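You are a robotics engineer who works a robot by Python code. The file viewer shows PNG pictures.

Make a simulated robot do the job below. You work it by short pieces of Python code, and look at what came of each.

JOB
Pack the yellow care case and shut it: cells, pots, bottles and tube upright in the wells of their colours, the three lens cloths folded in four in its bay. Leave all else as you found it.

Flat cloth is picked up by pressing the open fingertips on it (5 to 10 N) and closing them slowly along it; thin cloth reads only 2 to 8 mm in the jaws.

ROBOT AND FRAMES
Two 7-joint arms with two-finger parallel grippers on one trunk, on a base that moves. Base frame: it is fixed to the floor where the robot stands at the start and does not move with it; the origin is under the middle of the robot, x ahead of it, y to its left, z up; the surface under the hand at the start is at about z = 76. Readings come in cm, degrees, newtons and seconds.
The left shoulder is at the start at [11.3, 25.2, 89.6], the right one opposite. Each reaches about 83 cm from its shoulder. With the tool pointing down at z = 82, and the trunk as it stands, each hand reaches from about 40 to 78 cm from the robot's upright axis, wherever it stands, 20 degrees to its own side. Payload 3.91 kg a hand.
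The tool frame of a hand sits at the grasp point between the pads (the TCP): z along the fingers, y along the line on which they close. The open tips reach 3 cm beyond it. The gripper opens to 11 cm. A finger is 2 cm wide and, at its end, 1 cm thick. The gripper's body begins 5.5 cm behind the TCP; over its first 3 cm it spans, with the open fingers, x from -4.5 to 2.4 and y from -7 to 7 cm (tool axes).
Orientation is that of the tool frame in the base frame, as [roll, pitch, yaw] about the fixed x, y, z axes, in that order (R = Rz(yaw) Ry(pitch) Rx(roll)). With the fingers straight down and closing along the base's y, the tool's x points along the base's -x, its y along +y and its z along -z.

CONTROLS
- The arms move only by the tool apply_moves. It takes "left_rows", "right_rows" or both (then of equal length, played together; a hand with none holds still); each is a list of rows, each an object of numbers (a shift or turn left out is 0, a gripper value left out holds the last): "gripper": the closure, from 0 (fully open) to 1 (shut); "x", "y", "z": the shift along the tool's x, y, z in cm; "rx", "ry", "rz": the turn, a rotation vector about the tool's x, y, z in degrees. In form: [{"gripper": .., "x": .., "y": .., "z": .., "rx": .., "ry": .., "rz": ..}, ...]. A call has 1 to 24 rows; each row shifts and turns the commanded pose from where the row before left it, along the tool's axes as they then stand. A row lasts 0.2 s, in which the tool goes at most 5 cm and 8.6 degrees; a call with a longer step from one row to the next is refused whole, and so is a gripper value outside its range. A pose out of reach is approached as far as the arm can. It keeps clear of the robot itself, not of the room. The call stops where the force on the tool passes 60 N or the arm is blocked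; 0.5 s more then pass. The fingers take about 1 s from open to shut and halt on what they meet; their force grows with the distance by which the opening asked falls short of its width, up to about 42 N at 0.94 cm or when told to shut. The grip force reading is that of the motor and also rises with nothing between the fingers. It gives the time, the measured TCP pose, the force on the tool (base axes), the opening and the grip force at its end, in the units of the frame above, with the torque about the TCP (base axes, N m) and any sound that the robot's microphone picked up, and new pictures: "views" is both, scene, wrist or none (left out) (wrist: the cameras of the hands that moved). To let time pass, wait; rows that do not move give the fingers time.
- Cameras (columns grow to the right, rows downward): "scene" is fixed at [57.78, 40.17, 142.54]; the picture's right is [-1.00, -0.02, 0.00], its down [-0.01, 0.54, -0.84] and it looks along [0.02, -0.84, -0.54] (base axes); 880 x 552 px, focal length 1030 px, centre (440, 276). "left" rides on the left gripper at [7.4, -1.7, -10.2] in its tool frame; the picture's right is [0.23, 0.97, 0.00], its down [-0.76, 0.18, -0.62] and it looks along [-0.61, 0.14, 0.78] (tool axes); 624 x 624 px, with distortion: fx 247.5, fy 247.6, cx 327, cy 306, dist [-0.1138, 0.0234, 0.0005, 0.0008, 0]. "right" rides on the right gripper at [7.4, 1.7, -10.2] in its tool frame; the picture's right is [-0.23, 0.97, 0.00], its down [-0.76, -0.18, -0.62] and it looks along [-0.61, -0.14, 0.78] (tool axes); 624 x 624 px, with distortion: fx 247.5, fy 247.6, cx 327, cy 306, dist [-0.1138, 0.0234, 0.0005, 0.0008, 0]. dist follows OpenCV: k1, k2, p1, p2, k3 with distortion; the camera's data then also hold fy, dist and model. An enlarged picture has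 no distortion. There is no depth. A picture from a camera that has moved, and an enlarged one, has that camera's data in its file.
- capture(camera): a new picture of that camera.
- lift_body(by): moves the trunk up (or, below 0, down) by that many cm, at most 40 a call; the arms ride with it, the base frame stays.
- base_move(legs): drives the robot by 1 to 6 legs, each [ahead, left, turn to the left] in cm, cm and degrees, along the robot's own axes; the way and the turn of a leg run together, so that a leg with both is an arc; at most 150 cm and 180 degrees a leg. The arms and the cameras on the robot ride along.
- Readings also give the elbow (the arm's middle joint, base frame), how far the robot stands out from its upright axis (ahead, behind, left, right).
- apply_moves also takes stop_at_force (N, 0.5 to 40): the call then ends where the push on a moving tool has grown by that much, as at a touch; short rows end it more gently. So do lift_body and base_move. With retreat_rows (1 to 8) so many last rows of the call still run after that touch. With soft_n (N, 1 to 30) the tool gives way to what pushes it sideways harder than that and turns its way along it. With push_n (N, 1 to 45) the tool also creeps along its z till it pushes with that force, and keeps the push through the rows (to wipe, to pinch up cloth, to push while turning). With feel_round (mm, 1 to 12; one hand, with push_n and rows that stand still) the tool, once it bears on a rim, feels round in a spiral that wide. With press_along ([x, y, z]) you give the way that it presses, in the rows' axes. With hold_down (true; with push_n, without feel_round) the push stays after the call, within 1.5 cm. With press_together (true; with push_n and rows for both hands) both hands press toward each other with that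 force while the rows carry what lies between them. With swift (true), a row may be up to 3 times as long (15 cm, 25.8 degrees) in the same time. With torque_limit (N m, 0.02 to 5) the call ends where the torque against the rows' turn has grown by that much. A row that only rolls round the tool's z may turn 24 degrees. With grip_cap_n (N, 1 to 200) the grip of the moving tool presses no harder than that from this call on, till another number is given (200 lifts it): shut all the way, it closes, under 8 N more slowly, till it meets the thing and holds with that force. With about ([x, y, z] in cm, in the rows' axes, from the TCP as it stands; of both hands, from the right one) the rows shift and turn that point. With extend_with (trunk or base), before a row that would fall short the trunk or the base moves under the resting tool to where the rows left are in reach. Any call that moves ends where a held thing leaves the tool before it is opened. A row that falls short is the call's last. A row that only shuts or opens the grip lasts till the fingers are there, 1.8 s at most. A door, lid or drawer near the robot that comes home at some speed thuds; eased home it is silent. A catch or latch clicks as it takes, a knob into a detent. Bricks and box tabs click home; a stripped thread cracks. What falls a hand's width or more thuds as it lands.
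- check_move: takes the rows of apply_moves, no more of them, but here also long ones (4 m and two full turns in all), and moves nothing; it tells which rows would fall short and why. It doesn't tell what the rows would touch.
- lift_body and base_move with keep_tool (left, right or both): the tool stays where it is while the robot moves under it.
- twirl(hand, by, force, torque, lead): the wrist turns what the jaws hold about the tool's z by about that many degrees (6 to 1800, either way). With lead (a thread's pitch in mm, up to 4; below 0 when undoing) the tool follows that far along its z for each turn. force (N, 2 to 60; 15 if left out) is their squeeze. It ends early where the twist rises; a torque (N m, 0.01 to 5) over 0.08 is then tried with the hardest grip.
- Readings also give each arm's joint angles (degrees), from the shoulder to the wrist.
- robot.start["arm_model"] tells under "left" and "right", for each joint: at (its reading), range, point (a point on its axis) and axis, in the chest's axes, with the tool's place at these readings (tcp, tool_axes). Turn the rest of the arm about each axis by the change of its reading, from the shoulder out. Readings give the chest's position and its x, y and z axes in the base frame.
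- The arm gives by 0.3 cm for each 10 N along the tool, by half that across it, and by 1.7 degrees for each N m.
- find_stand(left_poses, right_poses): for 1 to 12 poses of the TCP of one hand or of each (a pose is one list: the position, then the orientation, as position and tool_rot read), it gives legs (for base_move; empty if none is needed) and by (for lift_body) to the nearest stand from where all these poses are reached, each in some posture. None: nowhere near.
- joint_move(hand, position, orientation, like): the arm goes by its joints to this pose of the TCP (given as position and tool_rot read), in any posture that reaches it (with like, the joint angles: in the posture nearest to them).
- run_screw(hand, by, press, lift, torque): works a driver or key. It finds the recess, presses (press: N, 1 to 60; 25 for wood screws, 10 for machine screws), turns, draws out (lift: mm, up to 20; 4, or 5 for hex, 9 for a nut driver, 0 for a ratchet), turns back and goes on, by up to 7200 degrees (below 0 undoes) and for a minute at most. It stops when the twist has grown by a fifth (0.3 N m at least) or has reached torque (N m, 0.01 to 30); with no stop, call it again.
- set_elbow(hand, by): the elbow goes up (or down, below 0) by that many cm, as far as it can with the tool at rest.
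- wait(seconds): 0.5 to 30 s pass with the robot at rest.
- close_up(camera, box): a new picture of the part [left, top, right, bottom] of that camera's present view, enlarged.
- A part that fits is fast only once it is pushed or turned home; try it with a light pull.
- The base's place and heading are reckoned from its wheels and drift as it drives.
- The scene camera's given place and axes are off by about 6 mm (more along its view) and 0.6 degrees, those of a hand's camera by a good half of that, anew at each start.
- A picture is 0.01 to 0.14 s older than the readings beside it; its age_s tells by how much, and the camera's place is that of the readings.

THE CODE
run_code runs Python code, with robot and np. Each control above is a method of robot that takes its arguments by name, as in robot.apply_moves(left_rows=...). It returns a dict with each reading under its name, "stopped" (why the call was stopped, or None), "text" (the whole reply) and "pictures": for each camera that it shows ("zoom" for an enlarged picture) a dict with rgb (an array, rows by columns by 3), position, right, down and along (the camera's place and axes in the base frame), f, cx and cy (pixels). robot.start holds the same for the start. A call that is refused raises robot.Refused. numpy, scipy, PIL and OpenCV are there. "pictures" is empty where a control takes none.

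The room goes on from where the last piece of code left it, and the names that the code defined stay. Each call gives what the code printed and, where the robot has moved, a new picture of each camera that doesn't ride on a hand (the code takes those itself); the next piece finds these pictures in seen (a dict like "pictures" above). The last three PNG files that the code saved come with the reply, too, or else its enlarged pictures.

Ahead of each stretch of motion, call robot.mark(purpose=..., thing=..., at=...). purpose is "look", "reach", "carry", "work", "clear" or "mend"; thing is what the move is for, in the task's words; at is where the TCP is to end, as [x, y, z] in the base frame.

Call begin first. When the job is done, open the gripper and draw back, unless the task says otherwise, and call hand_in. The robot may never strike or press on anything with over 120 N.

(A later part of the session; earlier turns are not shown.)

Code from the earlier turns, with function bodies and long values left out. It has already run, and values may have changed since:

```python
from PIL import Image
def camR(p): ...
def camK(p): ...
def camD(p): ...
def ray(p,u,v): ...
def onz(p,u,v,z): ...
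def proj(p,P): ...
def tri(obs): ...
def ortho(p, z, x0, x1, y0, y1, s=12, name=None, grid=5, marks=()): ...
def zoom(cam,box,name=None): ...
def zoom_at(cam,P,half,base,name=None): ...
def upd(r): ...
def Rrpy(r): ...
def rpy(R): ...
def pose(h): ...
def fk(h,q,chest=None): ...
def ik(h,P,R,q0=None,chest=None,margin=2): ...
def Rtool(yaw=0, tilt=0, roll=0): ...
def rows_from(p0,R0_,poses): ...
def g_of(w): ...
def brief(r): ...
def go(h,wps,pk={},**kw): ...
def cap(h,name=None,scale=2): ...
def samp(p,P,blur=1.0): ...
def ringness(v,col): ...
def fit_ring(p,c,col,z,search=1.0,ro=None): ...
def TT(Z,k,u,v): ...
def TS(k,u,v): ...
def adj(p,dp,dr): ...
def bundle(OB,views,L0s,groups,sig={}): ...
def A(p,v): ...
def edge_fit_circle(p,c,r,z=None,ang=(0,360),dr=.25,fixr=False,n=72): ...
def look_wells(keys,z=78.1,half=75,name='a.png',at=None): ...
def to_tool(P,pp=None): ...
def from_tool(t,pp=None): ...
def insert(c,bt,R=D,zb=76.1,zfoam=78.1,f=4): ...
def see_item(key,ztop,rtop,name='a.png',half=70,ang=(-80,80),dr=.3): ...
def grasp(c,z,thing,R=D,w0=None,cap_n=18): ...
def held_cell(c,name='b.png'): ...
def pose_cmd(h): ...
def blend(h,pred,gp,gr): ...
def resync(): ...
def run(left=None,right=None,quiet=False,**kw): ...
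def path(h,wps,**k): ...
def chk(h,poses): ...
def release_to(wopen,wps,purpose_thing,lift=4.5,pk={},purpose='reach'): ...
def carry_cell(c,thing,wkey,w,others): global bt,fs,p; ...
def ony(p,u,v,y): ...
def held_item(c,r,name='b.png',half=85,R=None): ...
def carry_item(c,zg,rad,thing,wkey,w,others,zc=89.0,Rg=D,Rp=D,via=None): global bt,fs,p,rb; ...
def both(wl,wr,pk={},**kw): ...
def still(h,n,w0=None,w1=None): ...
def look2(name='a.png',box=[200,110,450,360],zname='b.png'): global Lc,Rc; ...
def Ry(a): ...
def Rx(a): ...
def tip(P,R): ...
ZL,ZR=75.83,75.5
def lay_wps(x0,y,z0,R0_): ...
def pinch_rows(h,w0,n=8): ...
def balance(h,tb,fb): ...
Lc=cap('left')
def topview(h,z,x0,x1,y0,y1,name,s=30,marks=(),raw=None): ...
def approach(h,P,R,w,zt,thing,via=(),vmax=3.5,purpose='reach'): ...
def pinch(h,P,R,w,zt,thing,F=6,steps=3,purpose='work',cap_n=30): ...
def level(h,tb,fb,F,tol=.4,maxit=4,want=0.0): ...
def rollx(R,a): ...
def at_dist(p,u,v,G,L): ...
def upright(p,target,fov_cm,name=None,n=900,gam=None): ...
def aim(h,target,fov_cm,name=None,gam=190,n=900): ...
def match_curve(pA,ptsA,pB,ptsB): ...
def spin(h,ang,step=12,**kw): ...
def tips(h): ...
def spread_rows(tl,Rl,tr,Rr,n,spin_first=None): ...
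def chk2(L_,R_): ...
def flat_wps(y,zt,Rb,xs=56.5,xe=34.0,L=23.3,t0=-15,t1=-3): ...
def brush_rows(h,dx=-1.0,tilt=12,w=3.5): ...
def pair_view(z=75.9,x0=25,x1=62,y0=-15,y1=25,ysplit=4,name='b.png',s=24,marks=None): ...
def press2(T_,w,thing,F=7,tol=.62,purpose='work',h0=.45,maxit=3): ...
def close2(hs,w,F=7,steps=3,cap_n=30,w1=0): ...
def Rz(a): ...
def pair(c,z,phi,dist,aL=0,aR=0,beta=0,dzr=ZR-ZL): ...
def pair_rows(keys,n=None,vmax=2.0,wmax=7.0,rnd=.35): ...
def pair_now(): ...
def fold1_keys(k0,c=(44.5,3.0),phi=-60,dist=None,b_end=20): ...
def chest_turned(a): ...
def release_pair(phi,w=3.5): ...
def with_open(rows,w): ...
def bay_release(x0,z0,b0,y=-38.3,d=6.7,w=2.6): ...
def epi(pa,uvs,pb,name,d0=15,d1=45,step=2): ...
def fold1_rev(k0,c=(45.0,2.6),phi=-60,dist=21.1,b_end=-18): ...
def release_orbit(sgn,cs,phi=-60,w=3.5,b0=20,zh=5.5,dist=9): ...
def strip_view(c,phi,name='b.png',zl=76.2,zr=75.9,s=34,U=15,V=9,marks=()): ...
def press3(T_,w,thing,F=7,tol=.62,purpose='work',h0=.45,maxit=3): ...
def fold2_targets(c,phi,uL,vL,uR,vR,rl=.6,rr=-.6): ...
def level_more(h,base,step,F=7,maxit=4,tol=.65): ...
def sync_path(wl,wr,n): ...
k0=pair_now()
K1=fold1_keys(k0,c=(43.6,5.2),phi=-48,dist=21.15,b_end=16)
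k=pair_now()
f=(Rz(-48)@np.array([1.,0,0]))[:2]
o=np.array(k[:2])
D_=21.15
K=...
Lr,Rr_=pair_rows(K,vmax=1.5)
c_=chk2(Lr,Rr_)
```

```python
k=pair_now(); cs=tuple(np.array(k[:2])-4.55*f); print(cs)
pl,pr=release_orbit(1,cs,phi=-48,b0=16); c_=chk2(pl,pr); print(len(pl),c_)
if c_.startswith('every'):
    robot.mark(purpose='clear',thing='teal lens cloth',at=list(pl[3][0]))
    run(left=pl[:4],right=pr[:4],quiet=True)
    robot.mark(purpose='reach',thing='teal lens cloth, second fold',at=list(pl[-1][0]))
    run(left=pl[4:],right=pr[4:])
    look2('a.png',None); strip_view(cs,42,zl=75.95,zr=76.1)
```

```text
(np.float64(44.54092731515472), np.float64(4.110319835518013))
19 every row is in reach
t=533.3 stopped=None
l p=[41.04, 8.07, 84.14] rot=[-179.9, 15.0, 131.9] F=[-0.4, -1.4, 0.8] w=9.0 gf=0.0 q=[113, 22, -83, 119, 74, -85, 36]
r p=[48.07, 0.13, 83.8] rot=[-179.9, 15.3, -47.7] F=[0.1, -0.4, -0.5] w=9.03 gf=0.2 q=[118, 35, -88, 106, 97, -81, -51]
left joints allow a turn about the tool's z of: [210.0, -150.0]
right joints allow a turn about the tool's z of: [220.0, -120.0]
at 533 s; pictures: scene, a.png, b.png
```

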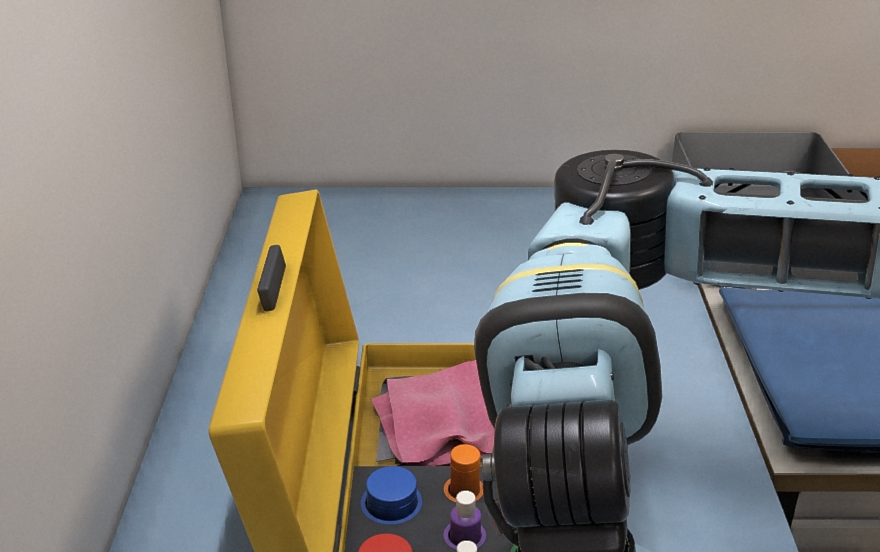

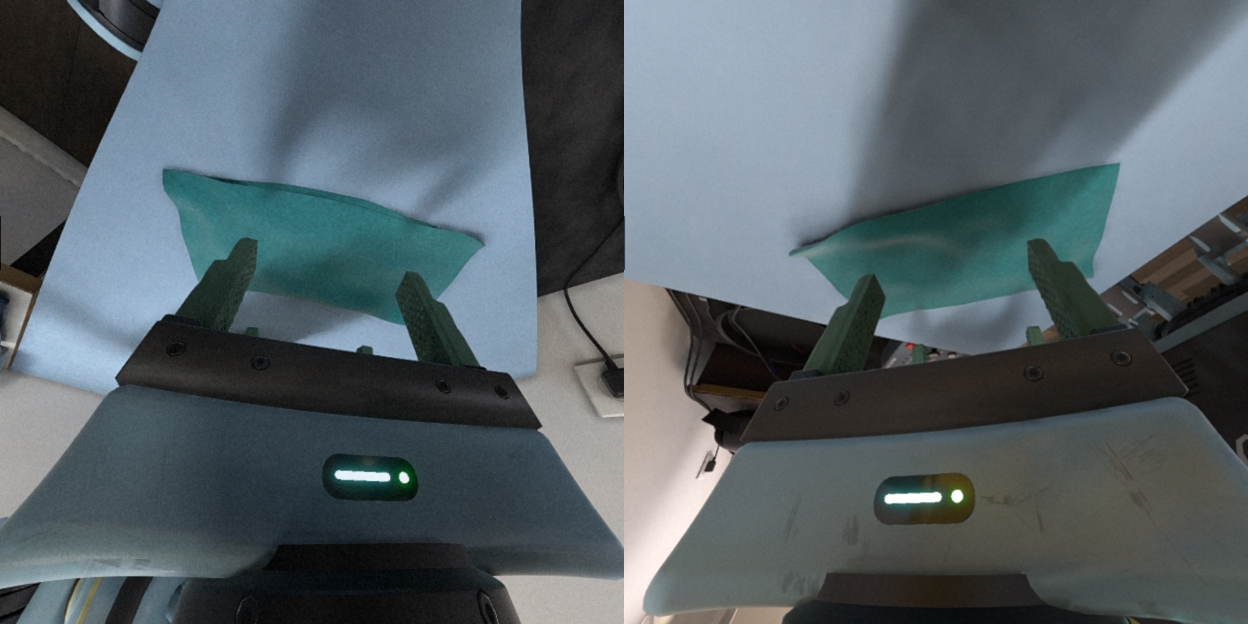

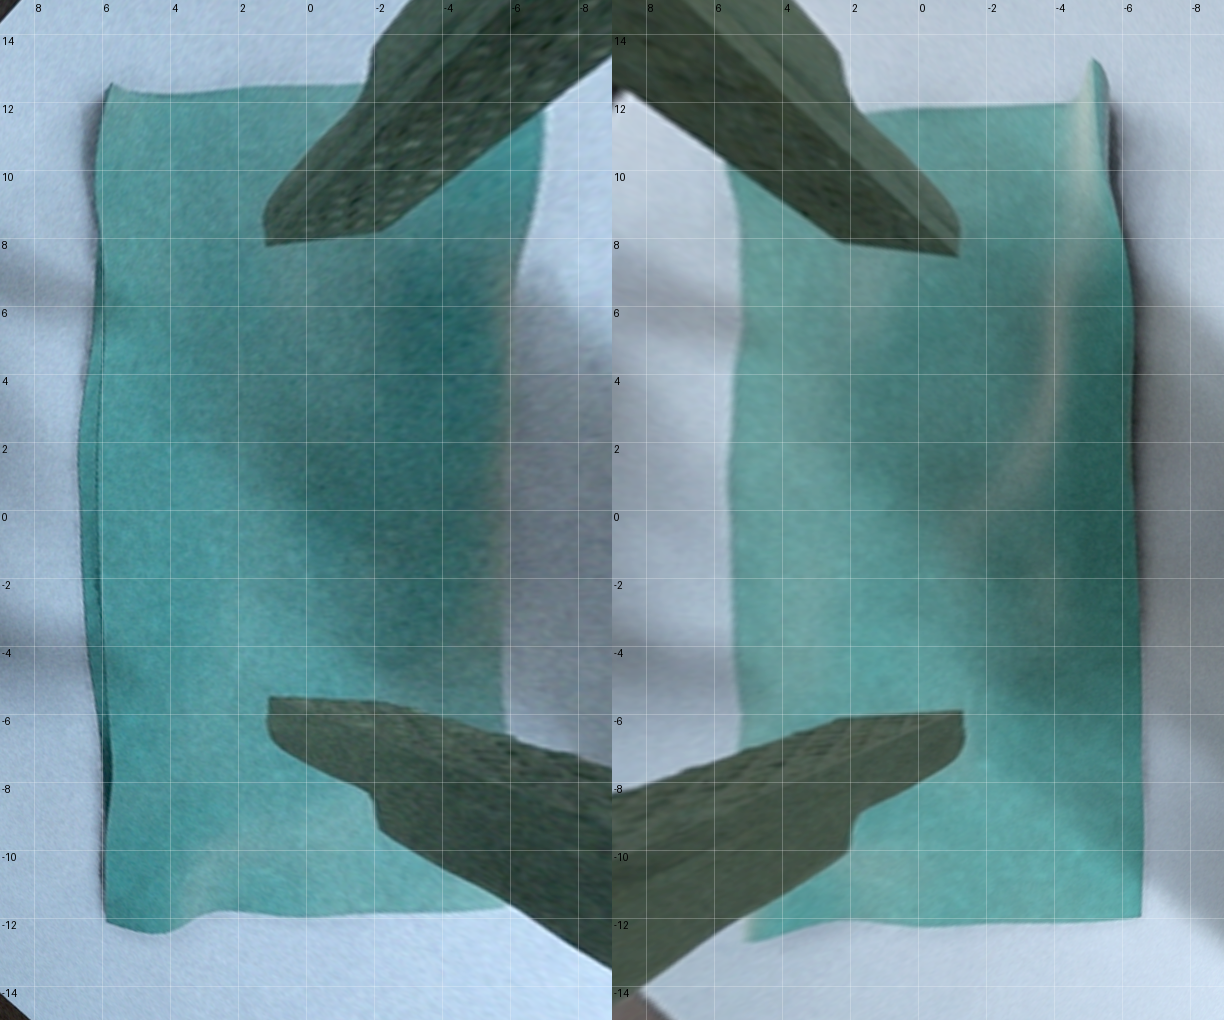

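```python
T2=fold2_targets(cs,42,-.05,3.6,-.17,-3.3)
ok,base=press3(T2,9.0,'teal lens cloth, second fold',F=9)
print(ok,tips('left'),tips('right'))
if ok: close2(['left','right'],9.0,F=9,steps=4,cap_n=25,w1=3.0)
look2('a.png',[180,120,480,420],'b.png')
```

```text
left [-179.5, 14.7, 131.9] N 8.7 N(+y finger) 4.5 N(-y finger) 4.2 tau [-0.02  0.07  0.01]
right [179.3, 15.1, -47.8] N 11.9 N(+y finger) 9.4 N(-y finger) 2.5 tau [-0.36  0.09  0.07]
True [42.18154939  6.56030899 76.14988902] [46.48164292  1.73597433 75.69341631]
t=551.7 stopped=None
l p=[41.69, 7.11, 79.05] rot=[-179.7, 15.3, 131.8] F=[0.2, -0.1, 11.5] w=3.04 gf=0.4 q=[107, 20, -87, 115, 67, -81, 34]
r p=[47.04, 1.25, 78.6] rot=[179.1, 15.0, -47.8] F=[0.4, -2.0, 8.8] w=2.98 gf=0.1 q=[112, 32, -90, 104, 92, -78, -50]
left joints allow a turn about the tool's z of: [210.0, -160.0]
right joints allow a turn about the tool's z of: [220.0, -120.0]
at 552 s; pictures: scene, a.png, b.png
```

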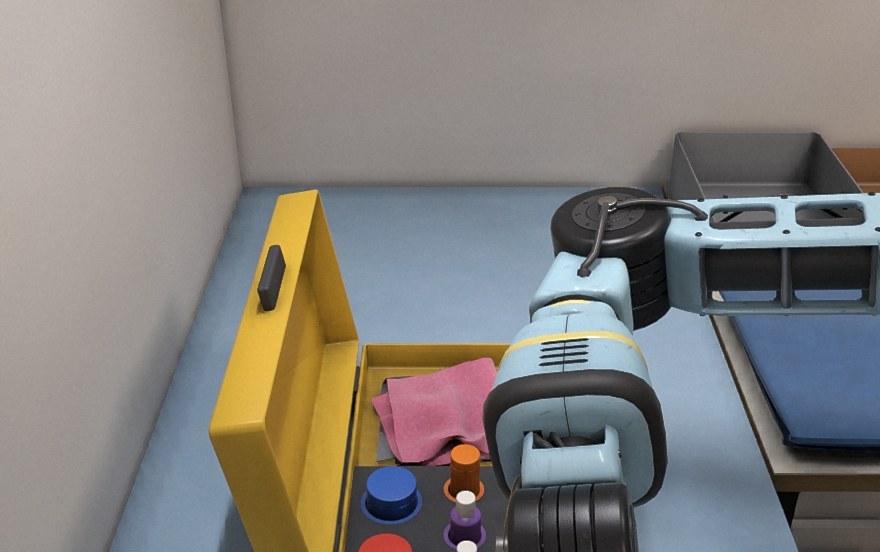

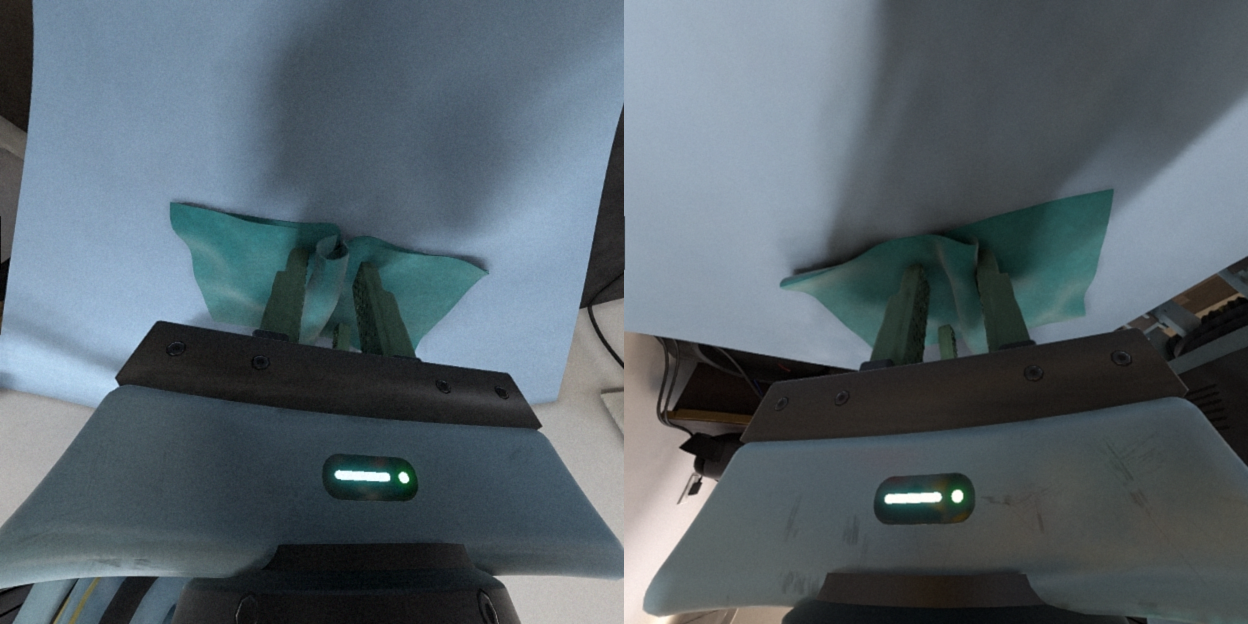

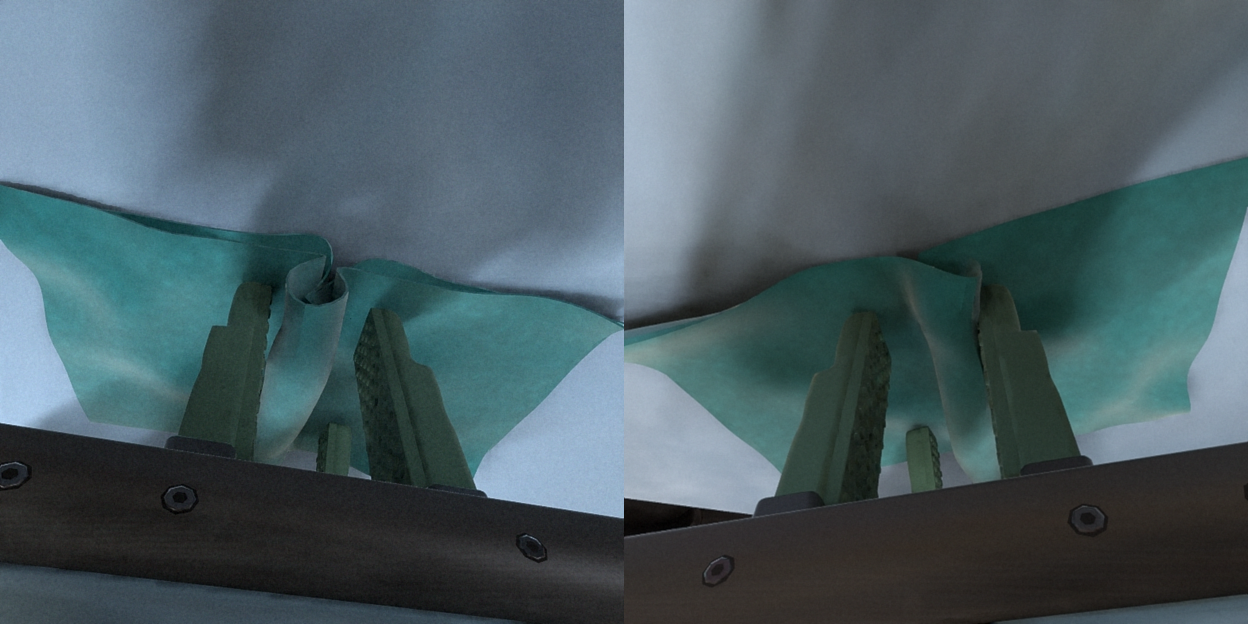

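```python
for h,nm in(('left','a.png'),('right','b.png')):
    z_=zoom(h,[270,200,390,320]); Image.fromarray((255*np.clip(z_['rgb']/160.,0,1)**.7).astype(np.uint8)).resize((900,900),Image.LANCZOS).save(nm)
```

```text
at 552 s; pictures: a.png, b.png
```

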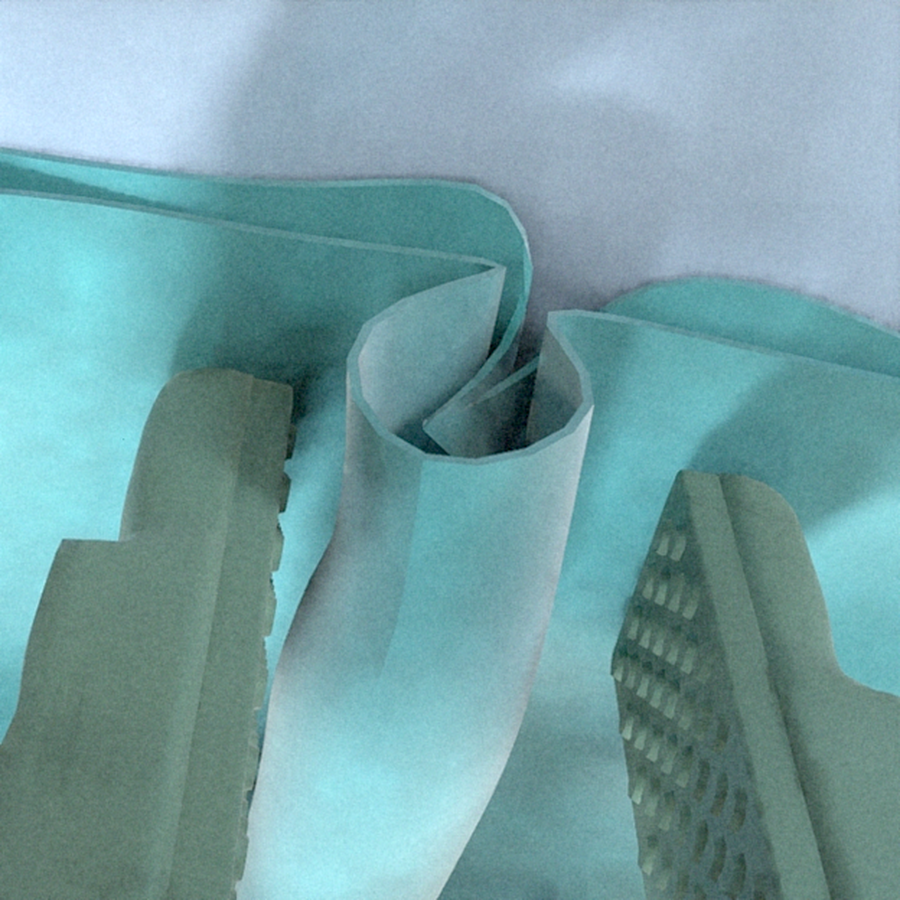

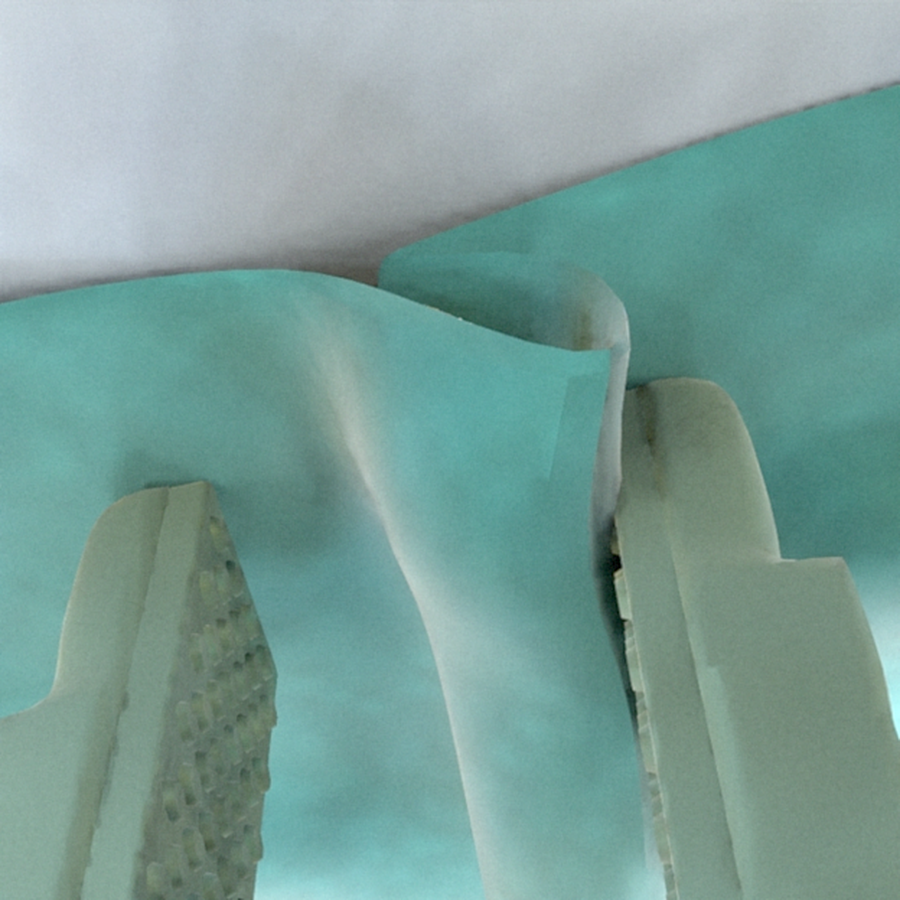

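```python
close2(['left','right'],3.0,F=9,steps=2,cap_n=22)
k0=pair_now(); print(k0)
Lr,Rr_=pair_rows([k0+[15,15,0],[k0[0],k0[1],k0[2]+5,k0[3],k0[4],15,15,0]],vmax=1.3)
robot.mark(purpose='work',thing='teal lens cloth, second fold',at=list(Lr[-1][0]))
run(left=Lr,right=Rr_)
look2('a.png',[170,110,490,430],'b.png')
```

```text
t=554.2 stopped=None
l p=[41.76, 7.1, 79.07] rot=[-179.7, 15.1, 132.2] F=[1.2, -2.9, 9.2] w=0.33 gf=21.3 q=[107, 20, -87, 115, 67, -82, 35]
r p=[47.05, 1.32, 78.75] rot=[179.3, 15.3, -47.7] F=[-0.9, 1.8, 11.3] w=0.32 gf=29.8 q=[112, 32, -89, 104, 92, -78, -50]
left joints allow a turn about the tool's z of: [210.0, -160.0]
right joints allow a turn about the tool's z of: [220.0, -120.0]
[np.float64(44.375540008353525), np.float64(4.187051645751225), np.float64(76.17264088974271), 42.27353409443468, 6.274333301087995]
t=555.9 stopped=None
l p=[41.79, 7.18, 83.68] rot=[-179.6, 14.9, 132.1] F=[1.3, -3.1, 0.6] w=0.33 gf=21.7 q=[111, 20, -82, 116, 73, -86, 35]
r p=[46.93, 1.25, 83.2] rot=[179.8, 14.9, -47.7] F=[-1.7, 1.1, -0.4] w=0.32 gf=21.4 q=[116, 33, -86, 107, 95, -82, -48]
left joints allow a turn about the tool's z of: [210.0, -150.0]
right joints allow a turn about the tool's z of: [220.0, -120.0]
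at 556 s; pictures: scene, a.png, b.png
```

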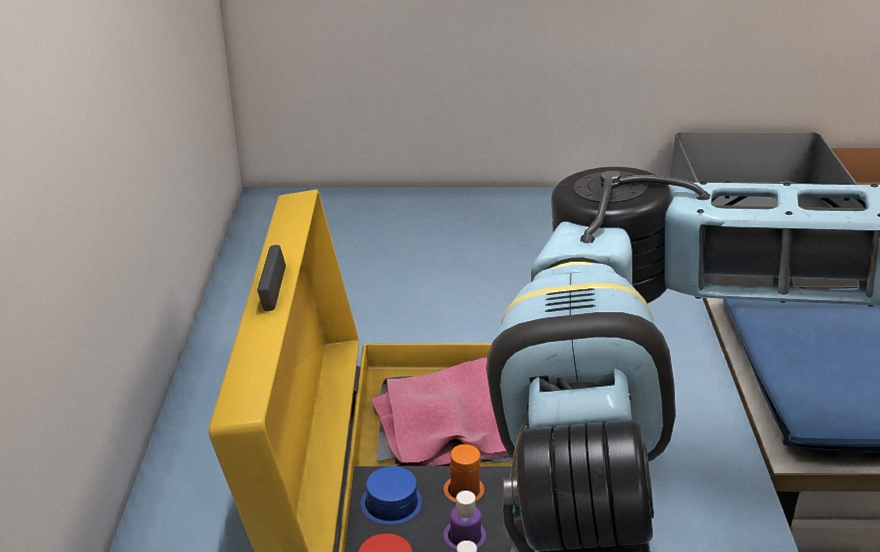

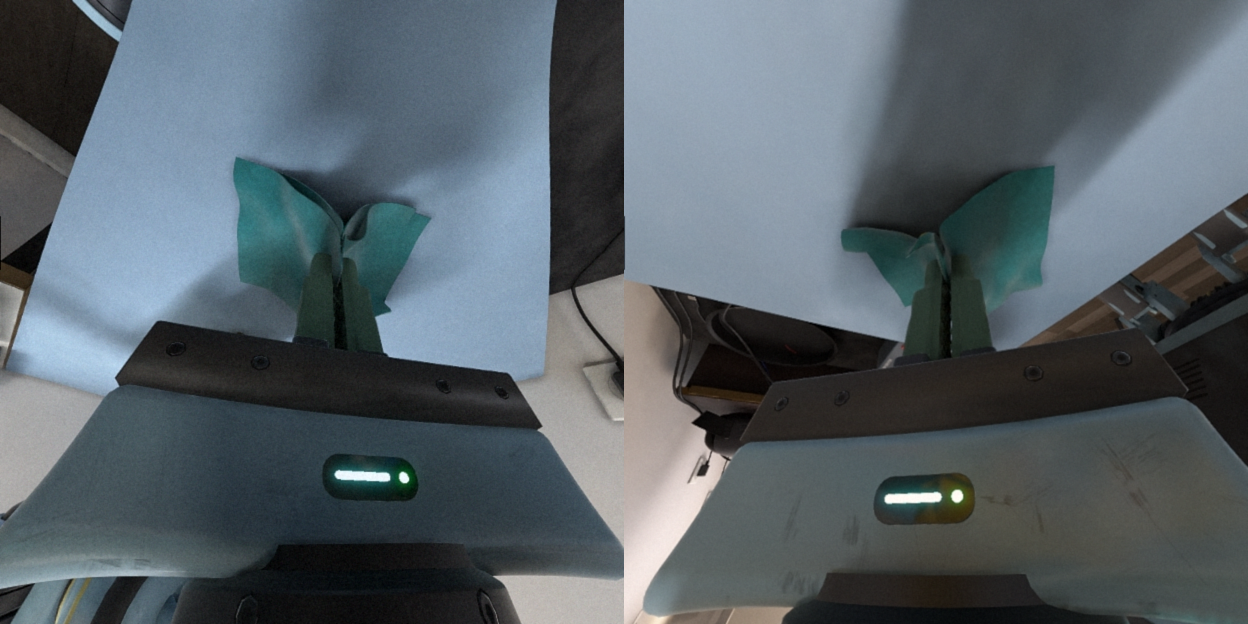

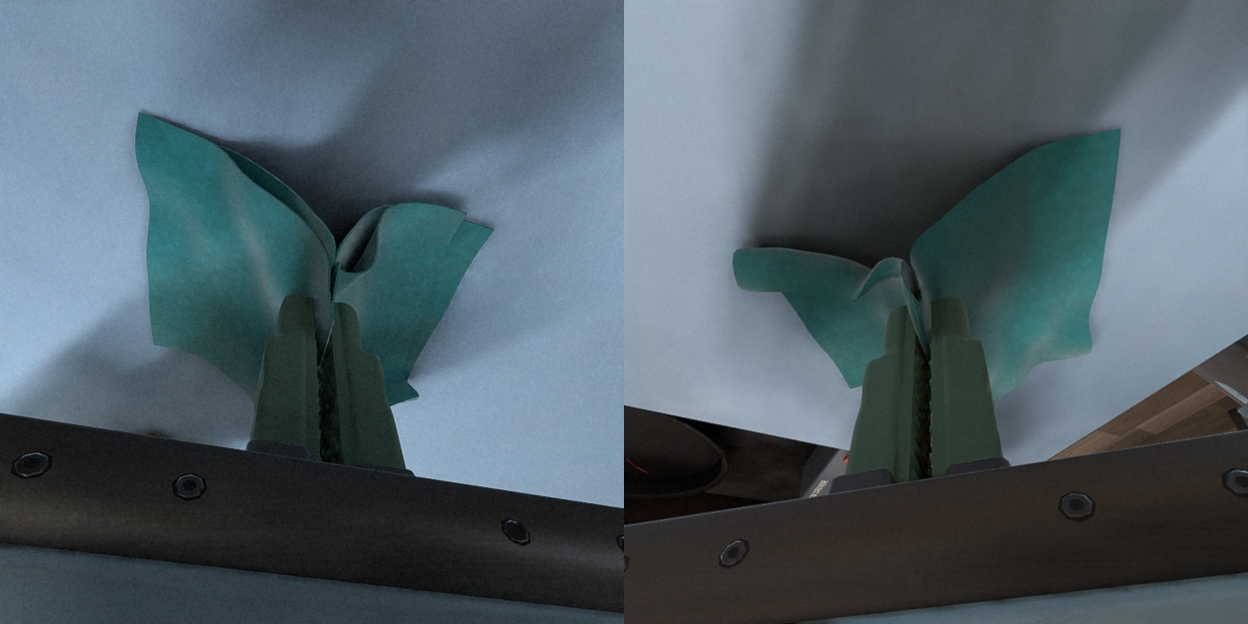

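```python
k0=pair_now(); d=k0[4]-.3
Lr,Rr_=pair_rows([k0+[15,15,0],[k0[0]+.5,k0[1]+.5,87,k0[3],d,15,15,0],[46.5,7.0,95,36,d,15,15,-5]],vmax=1.7)
c_=chk2(Lr,Rr_); print(c_)
if c_.startswith('every'):
    robot.mark(purpose='carry',thing='teal lens cloth, folded in four, to the bay',at=list(Lr[-1][0]))
    run(left=Lr,right=Rr_)
    look2('a.png',[220,110,440,330],'b.png')
```

```text
every row is in reach
t=558.7 stopped=None
l p=[44.08, 9.92, 97.6] rot=[174.9, 14.6, 124.8] F=[0.2, -1.8, 0.7] w=0.33 gf=21.7 q=[125, 20, -72, 111, 88, -96, 24]
r p=[48.53, 3.78, 97.15] rot=[-175.1, 14.6, -53.1] F=[0.7, -0.6, -0.7] w=0.32 gf=21.2 q=[129, 29, -79, 103, 104, -88, -40]
left joints allow a turn about the tool's z of: [190.0, -150.0]
right joints allow a turn about the tool's z of: [230.0, -130.0]
at 559 s; pictures: scene, a.png, b.png
```

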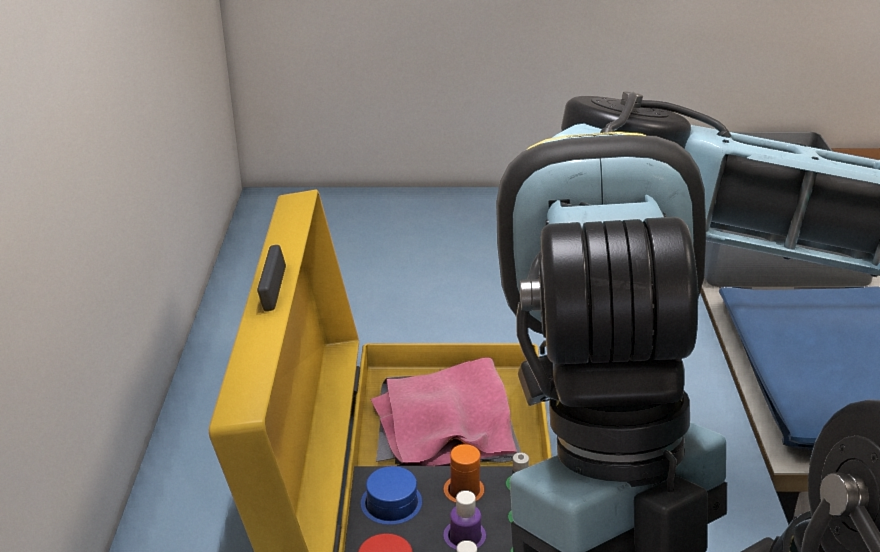

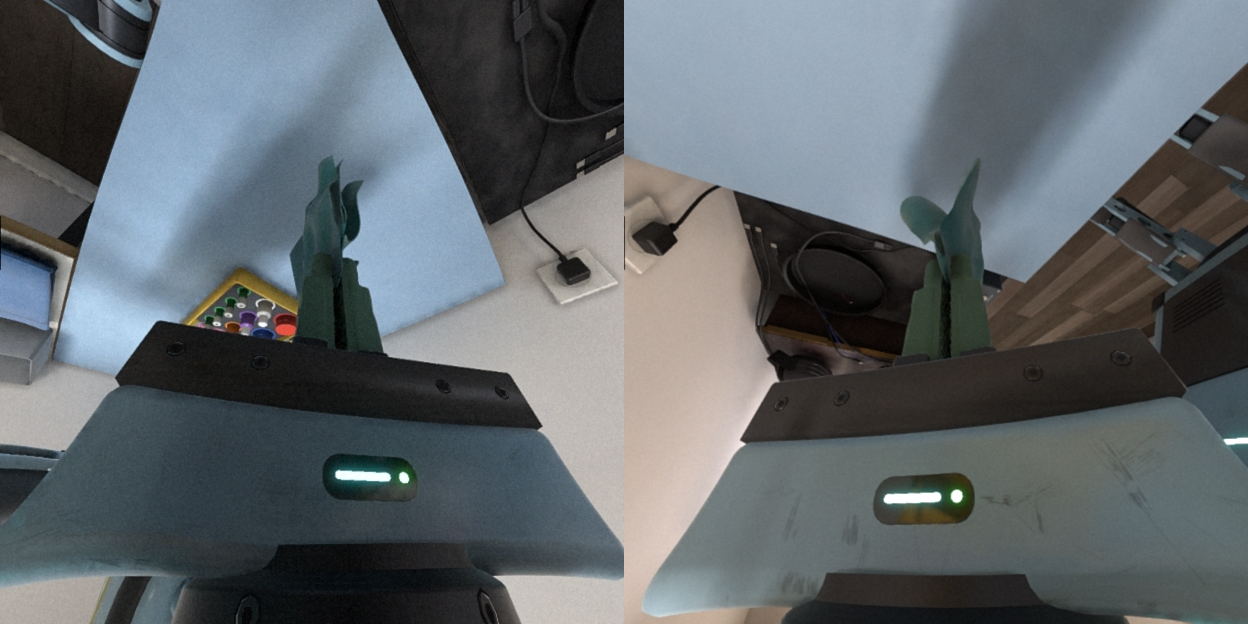

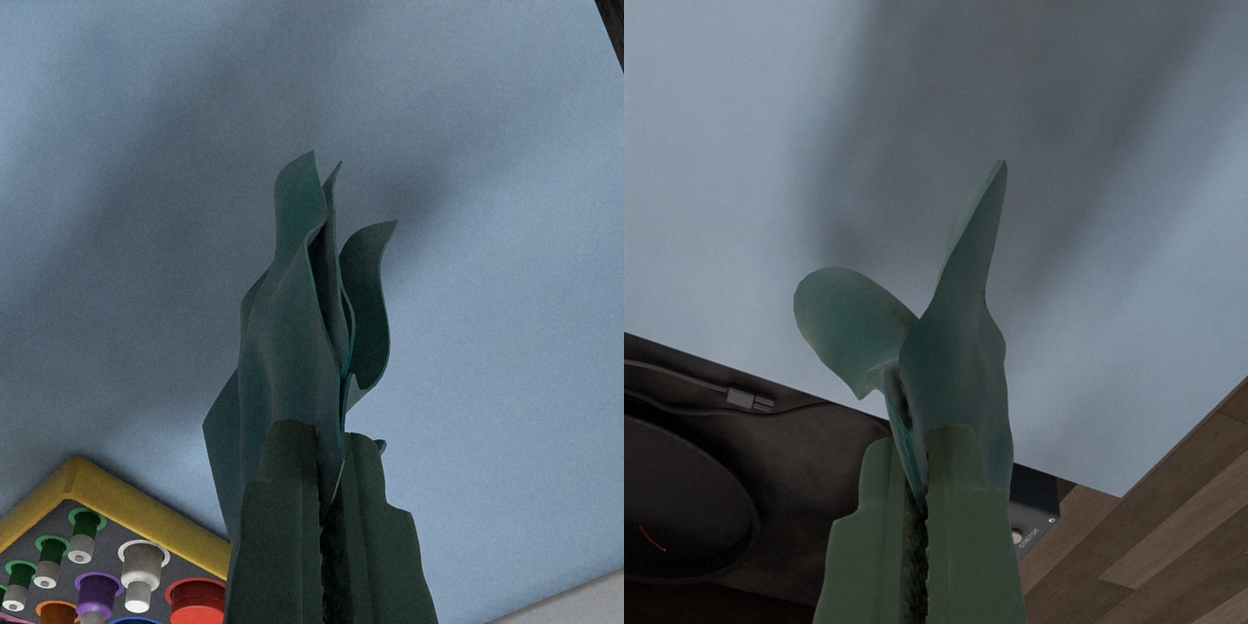

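```python
print(pair_now(), d)
```

```text
[np.float64(46.50218452678021), np.float64(6.998437692699779), np.float64(94.89816079585036), 35.95200805487791, 6.0112244009860305] 5.98402920572279
at 559 s; pictures: none, as the robot has not moved
```

```python
robot.mark(purpose="carry",thing="teal lens cloth",at=[42,-21,97])
r=upd(robot.base_move(legs=[[0,0,-35.3]])); resync(); brief(r)
print(pair_now())
look2('a.png',None)
ortho(Lc,79,44,72,-50,-10,20,'b.png')
print([ (k,v) for k,v in r.items() if 'base' in k or 'head' in k])
```

```text
t=561.2 stopped=None
l p=[41.59, -17.69, 97.57] rot=[174.9, 14.9, 89.2] F=[-1.0, -1.6, 0.7] w=0.33 gf=21.3 q=[125, 21, -72, 112, 88, -95, 25]
r p=[41.61, -25.28, 97.16] rot=[-175.0, 14.7, -88.6] F=[0.1, -1.1, -0.8] w=0.32 gf=20.9 q=[129, 29, -79, 103, 104, -88, -40]
[np.float64(41.84939475406934), np.float64(-21.4887271277997), np.float64(94.68234922109589), 0.06560386768629274, 6.053472137326501]
[('robot x, y, heading', [-0.14, -0.23, -24.6])]
at 562 s; pictures: scene, a.png, b.png
```

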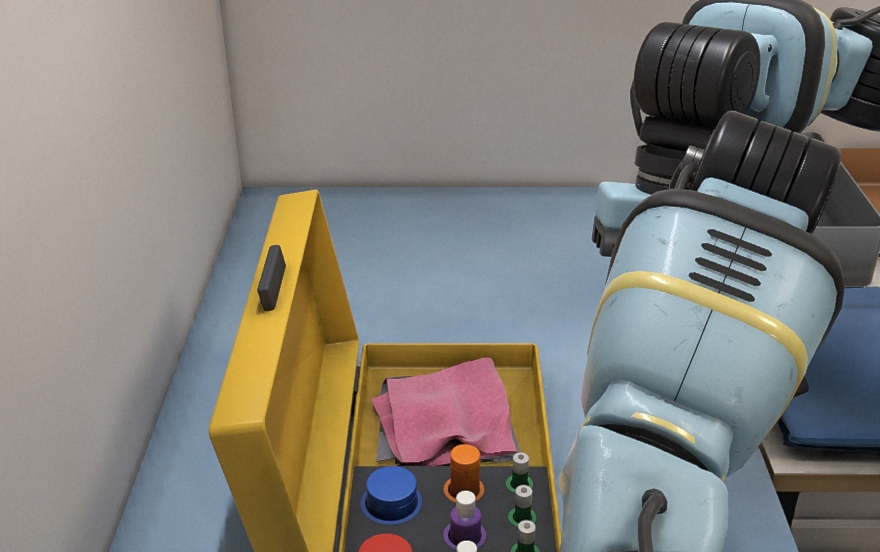

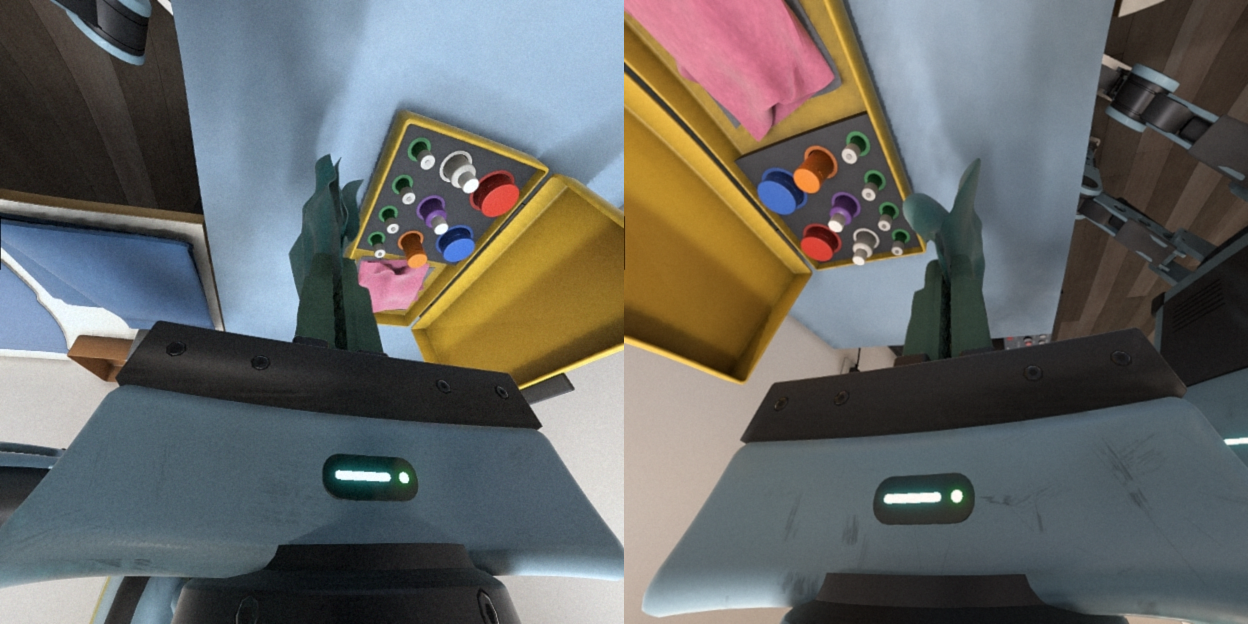

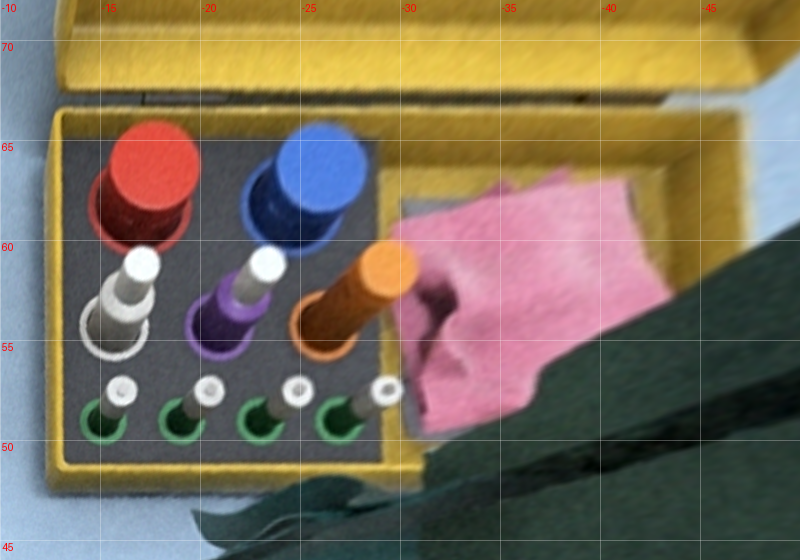

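```python
robot.mark(purpose="carry",thing="teal lens cloth",at=[60.6,-38.4,93.2])
d=6.0
Lr,Rr_=pair_rows([pair_now()+[15,15,-5],[52,-35.5,94.8,0,d,15,15,-16],[62.3,-38.4,91.2,0,d,15,15,-38]],vmax=2.6)
c=chk2(Lr,Rr_); print(c[:300])
if c.startswith('every'):
    run(left=Lr,right=Rr_)
    z=zoom('scene',[290,250,560,470],'c.png'); look2('a.png',[150,60,500,410],'b.png')
```

```text
every row is in reach
t=565.1 stopped=None
l p=[60.5, -34.61, 93.51] rot=[141.2, 12.0, 80.5] F=[-1.8, -0.7, 1.1] w=0.33 gf=21.7 q=[127, -5, -90, 59, 56, -75, -3]
r p=[60.54, -42.22, 93.11] rot=[-141.1, 11.9, -80.9] F=[1.1, -0.4, 0.1] w=0.3 gf=20.3 q=[118, 29, -75, 68, 88, -60, -83]
left joints allow a turn about the tool's z of: [170.0, -200.0]
right joints allow a turn about the tool's z of: [250.0, -80.0]
at 566 s; pictures: scene, c.png, a.png, b.png
```

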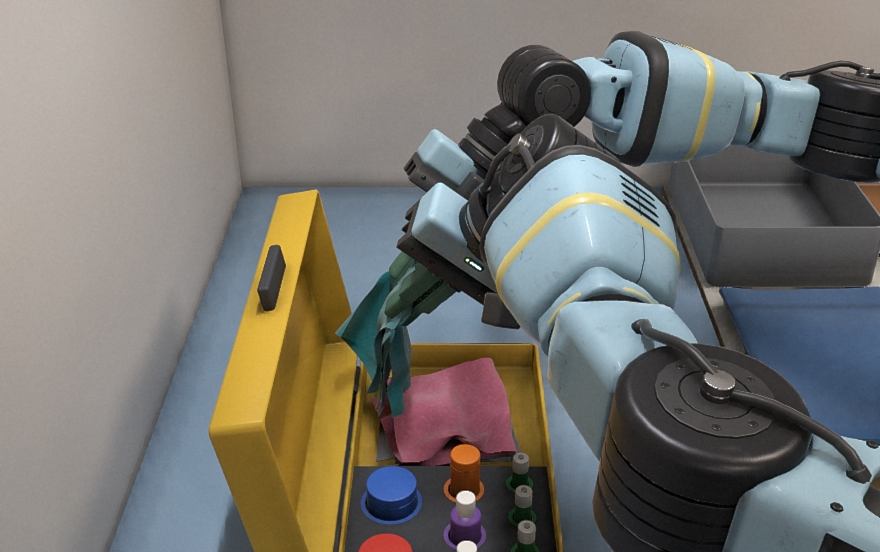

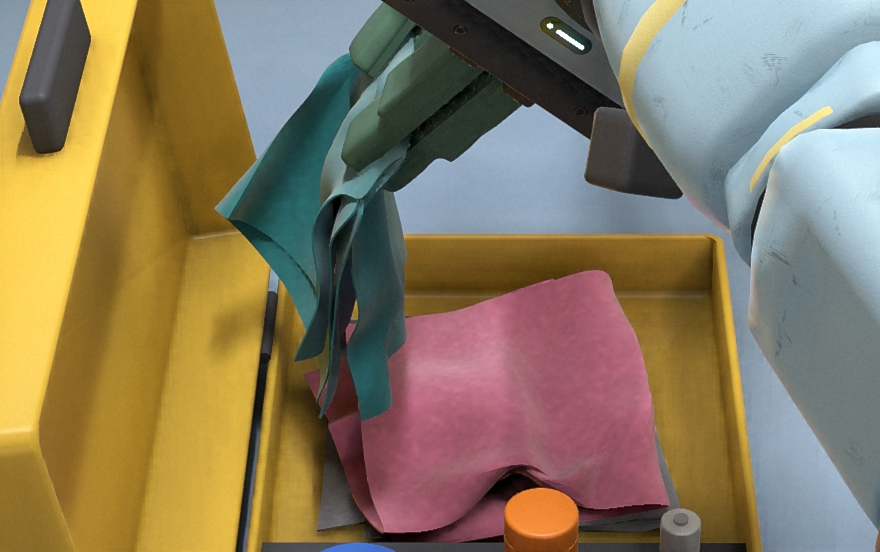

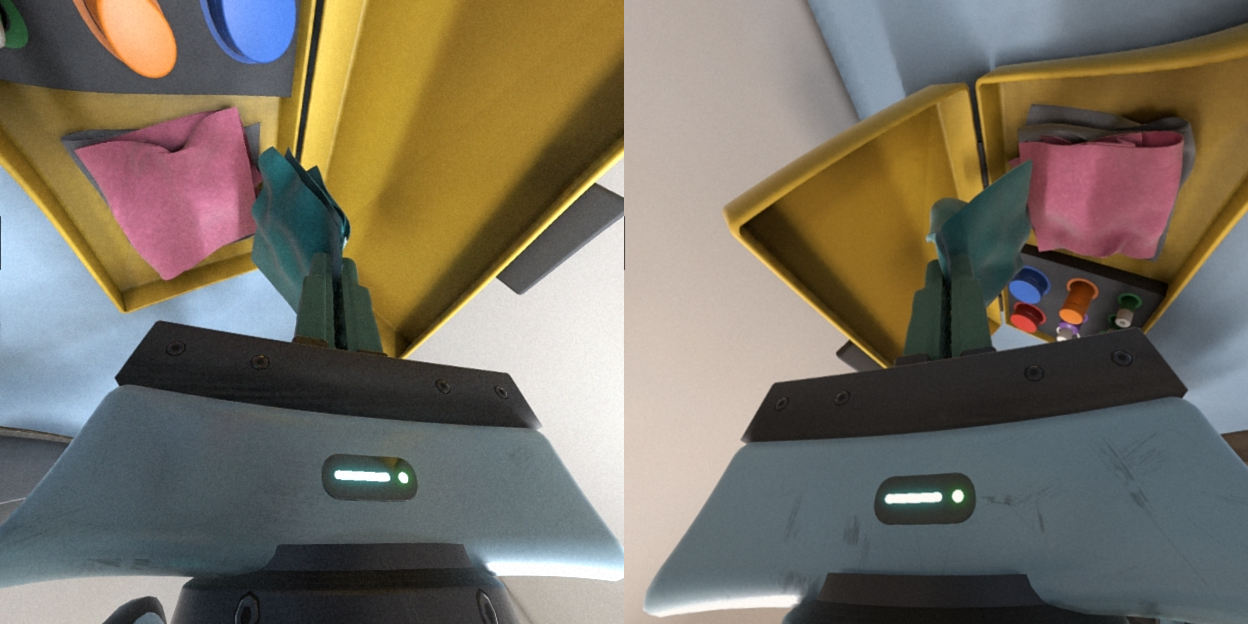

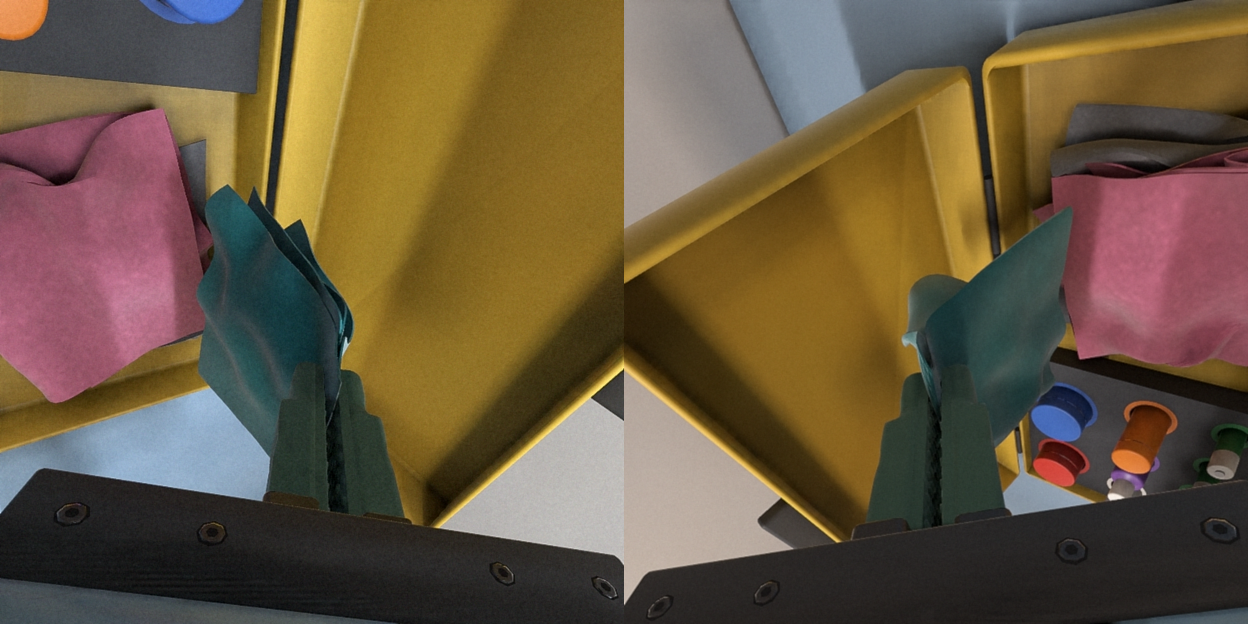

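```python
zs=zoom('scene',[320,240,440,430]); zl=zoom('left',[235,125,375,265]); zr=zoom('right',[285,140,425,280])
print(zs['rgb'].shape,zl['rgb'].shape)
Image.fromarray(zs['rgb']).save('a.png'); Image.fromarray(np.hstack([zl['rgb'],zr['rgb']])).save('b.png')
```

```text
(552, 880, 3) (624, 624, 3)
at 566 s; pictures: a.png, b.png
```

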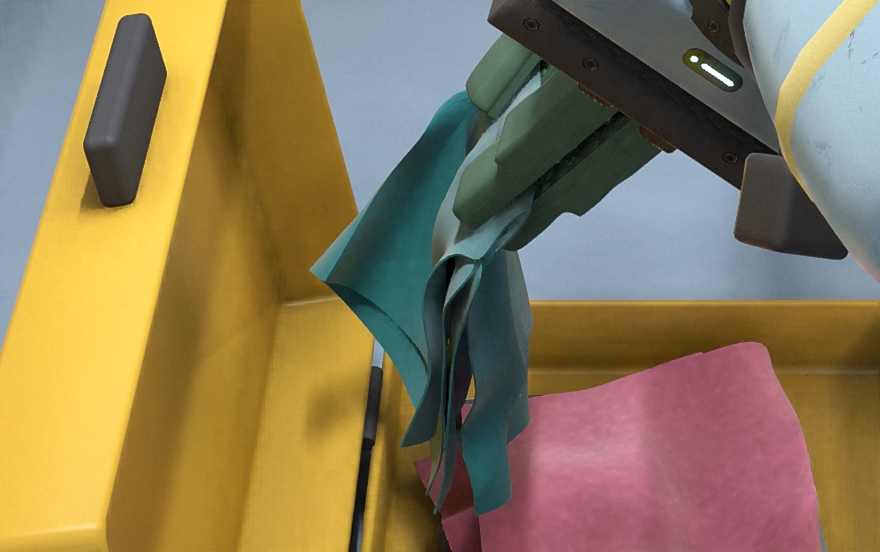

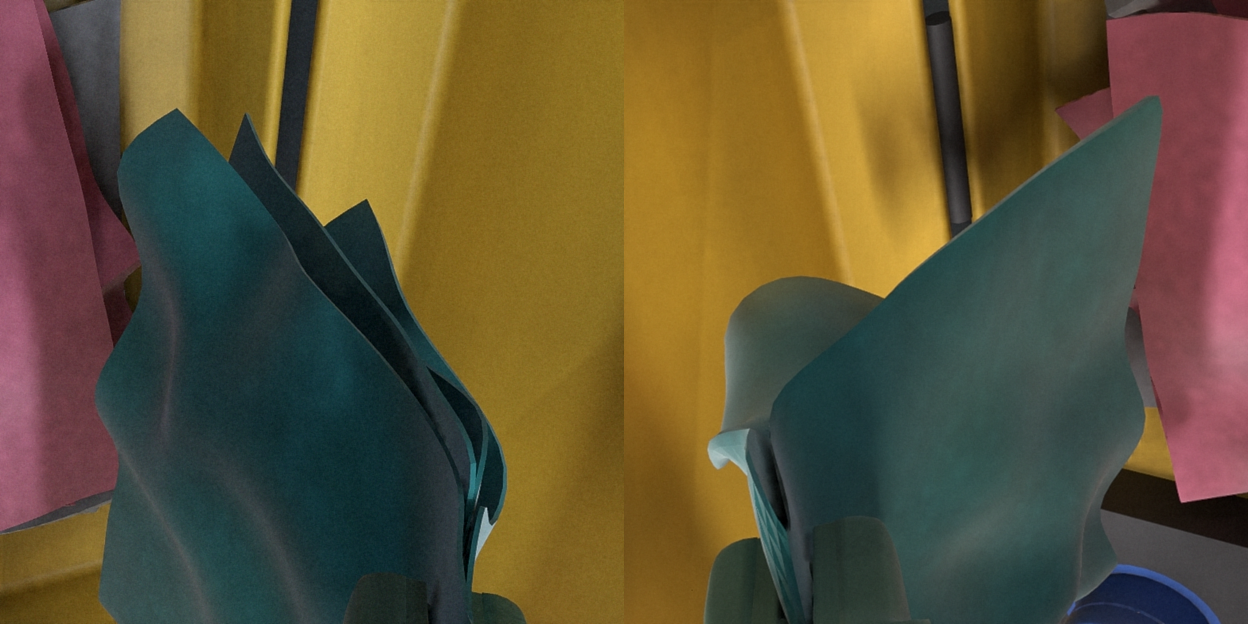

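```python
S=A(zs,'S')
print(tri([(S,478,514),(zl,177,109)]))
print(tri([(S,438,512),(zl,247,114)]))
print(tri([(S,402,446),(zl,367,200)]))
print(tri([(S,528,420),(zr,1157-624,97)]))
for y in(-40,-42,-44,-46):
    p=ony(S,310,270,y); print(p.round(1),proj(zr,p[None]).round())
print(pair_now())
```

```text
(array([ 63.10326716, -32.26817102,  81.79874956]), [0.01, 0.01])
(array([ 64.38818006, -32.3473743 ,  81.82858738]), [0.02, 0.02])
(array([ 65.44750138, -32.676177  ,  84.20364039]), [0.01, 0.01])
(array([ 62.28257995, -42.06317998,  78.06890187]), [0.35, 0.35])
[ 69.  -40.   85.8] [[ 84. 372.]]
[ 69.2 -42.   84.3] [[ 85. 242.]]
[ 69.5 -44.   82.9] [[ 85. 100.]]
[ 69.8 -46.   81.5] [[ 86. -55.]]
[np.float64(62.29988155170933), np.float64(-38.407706303730066), np.float64(91.20824055910936), 0.16251584538062108, 6.0169720433151355]
at 566 s; pictures: none, as the robot has not moved
```

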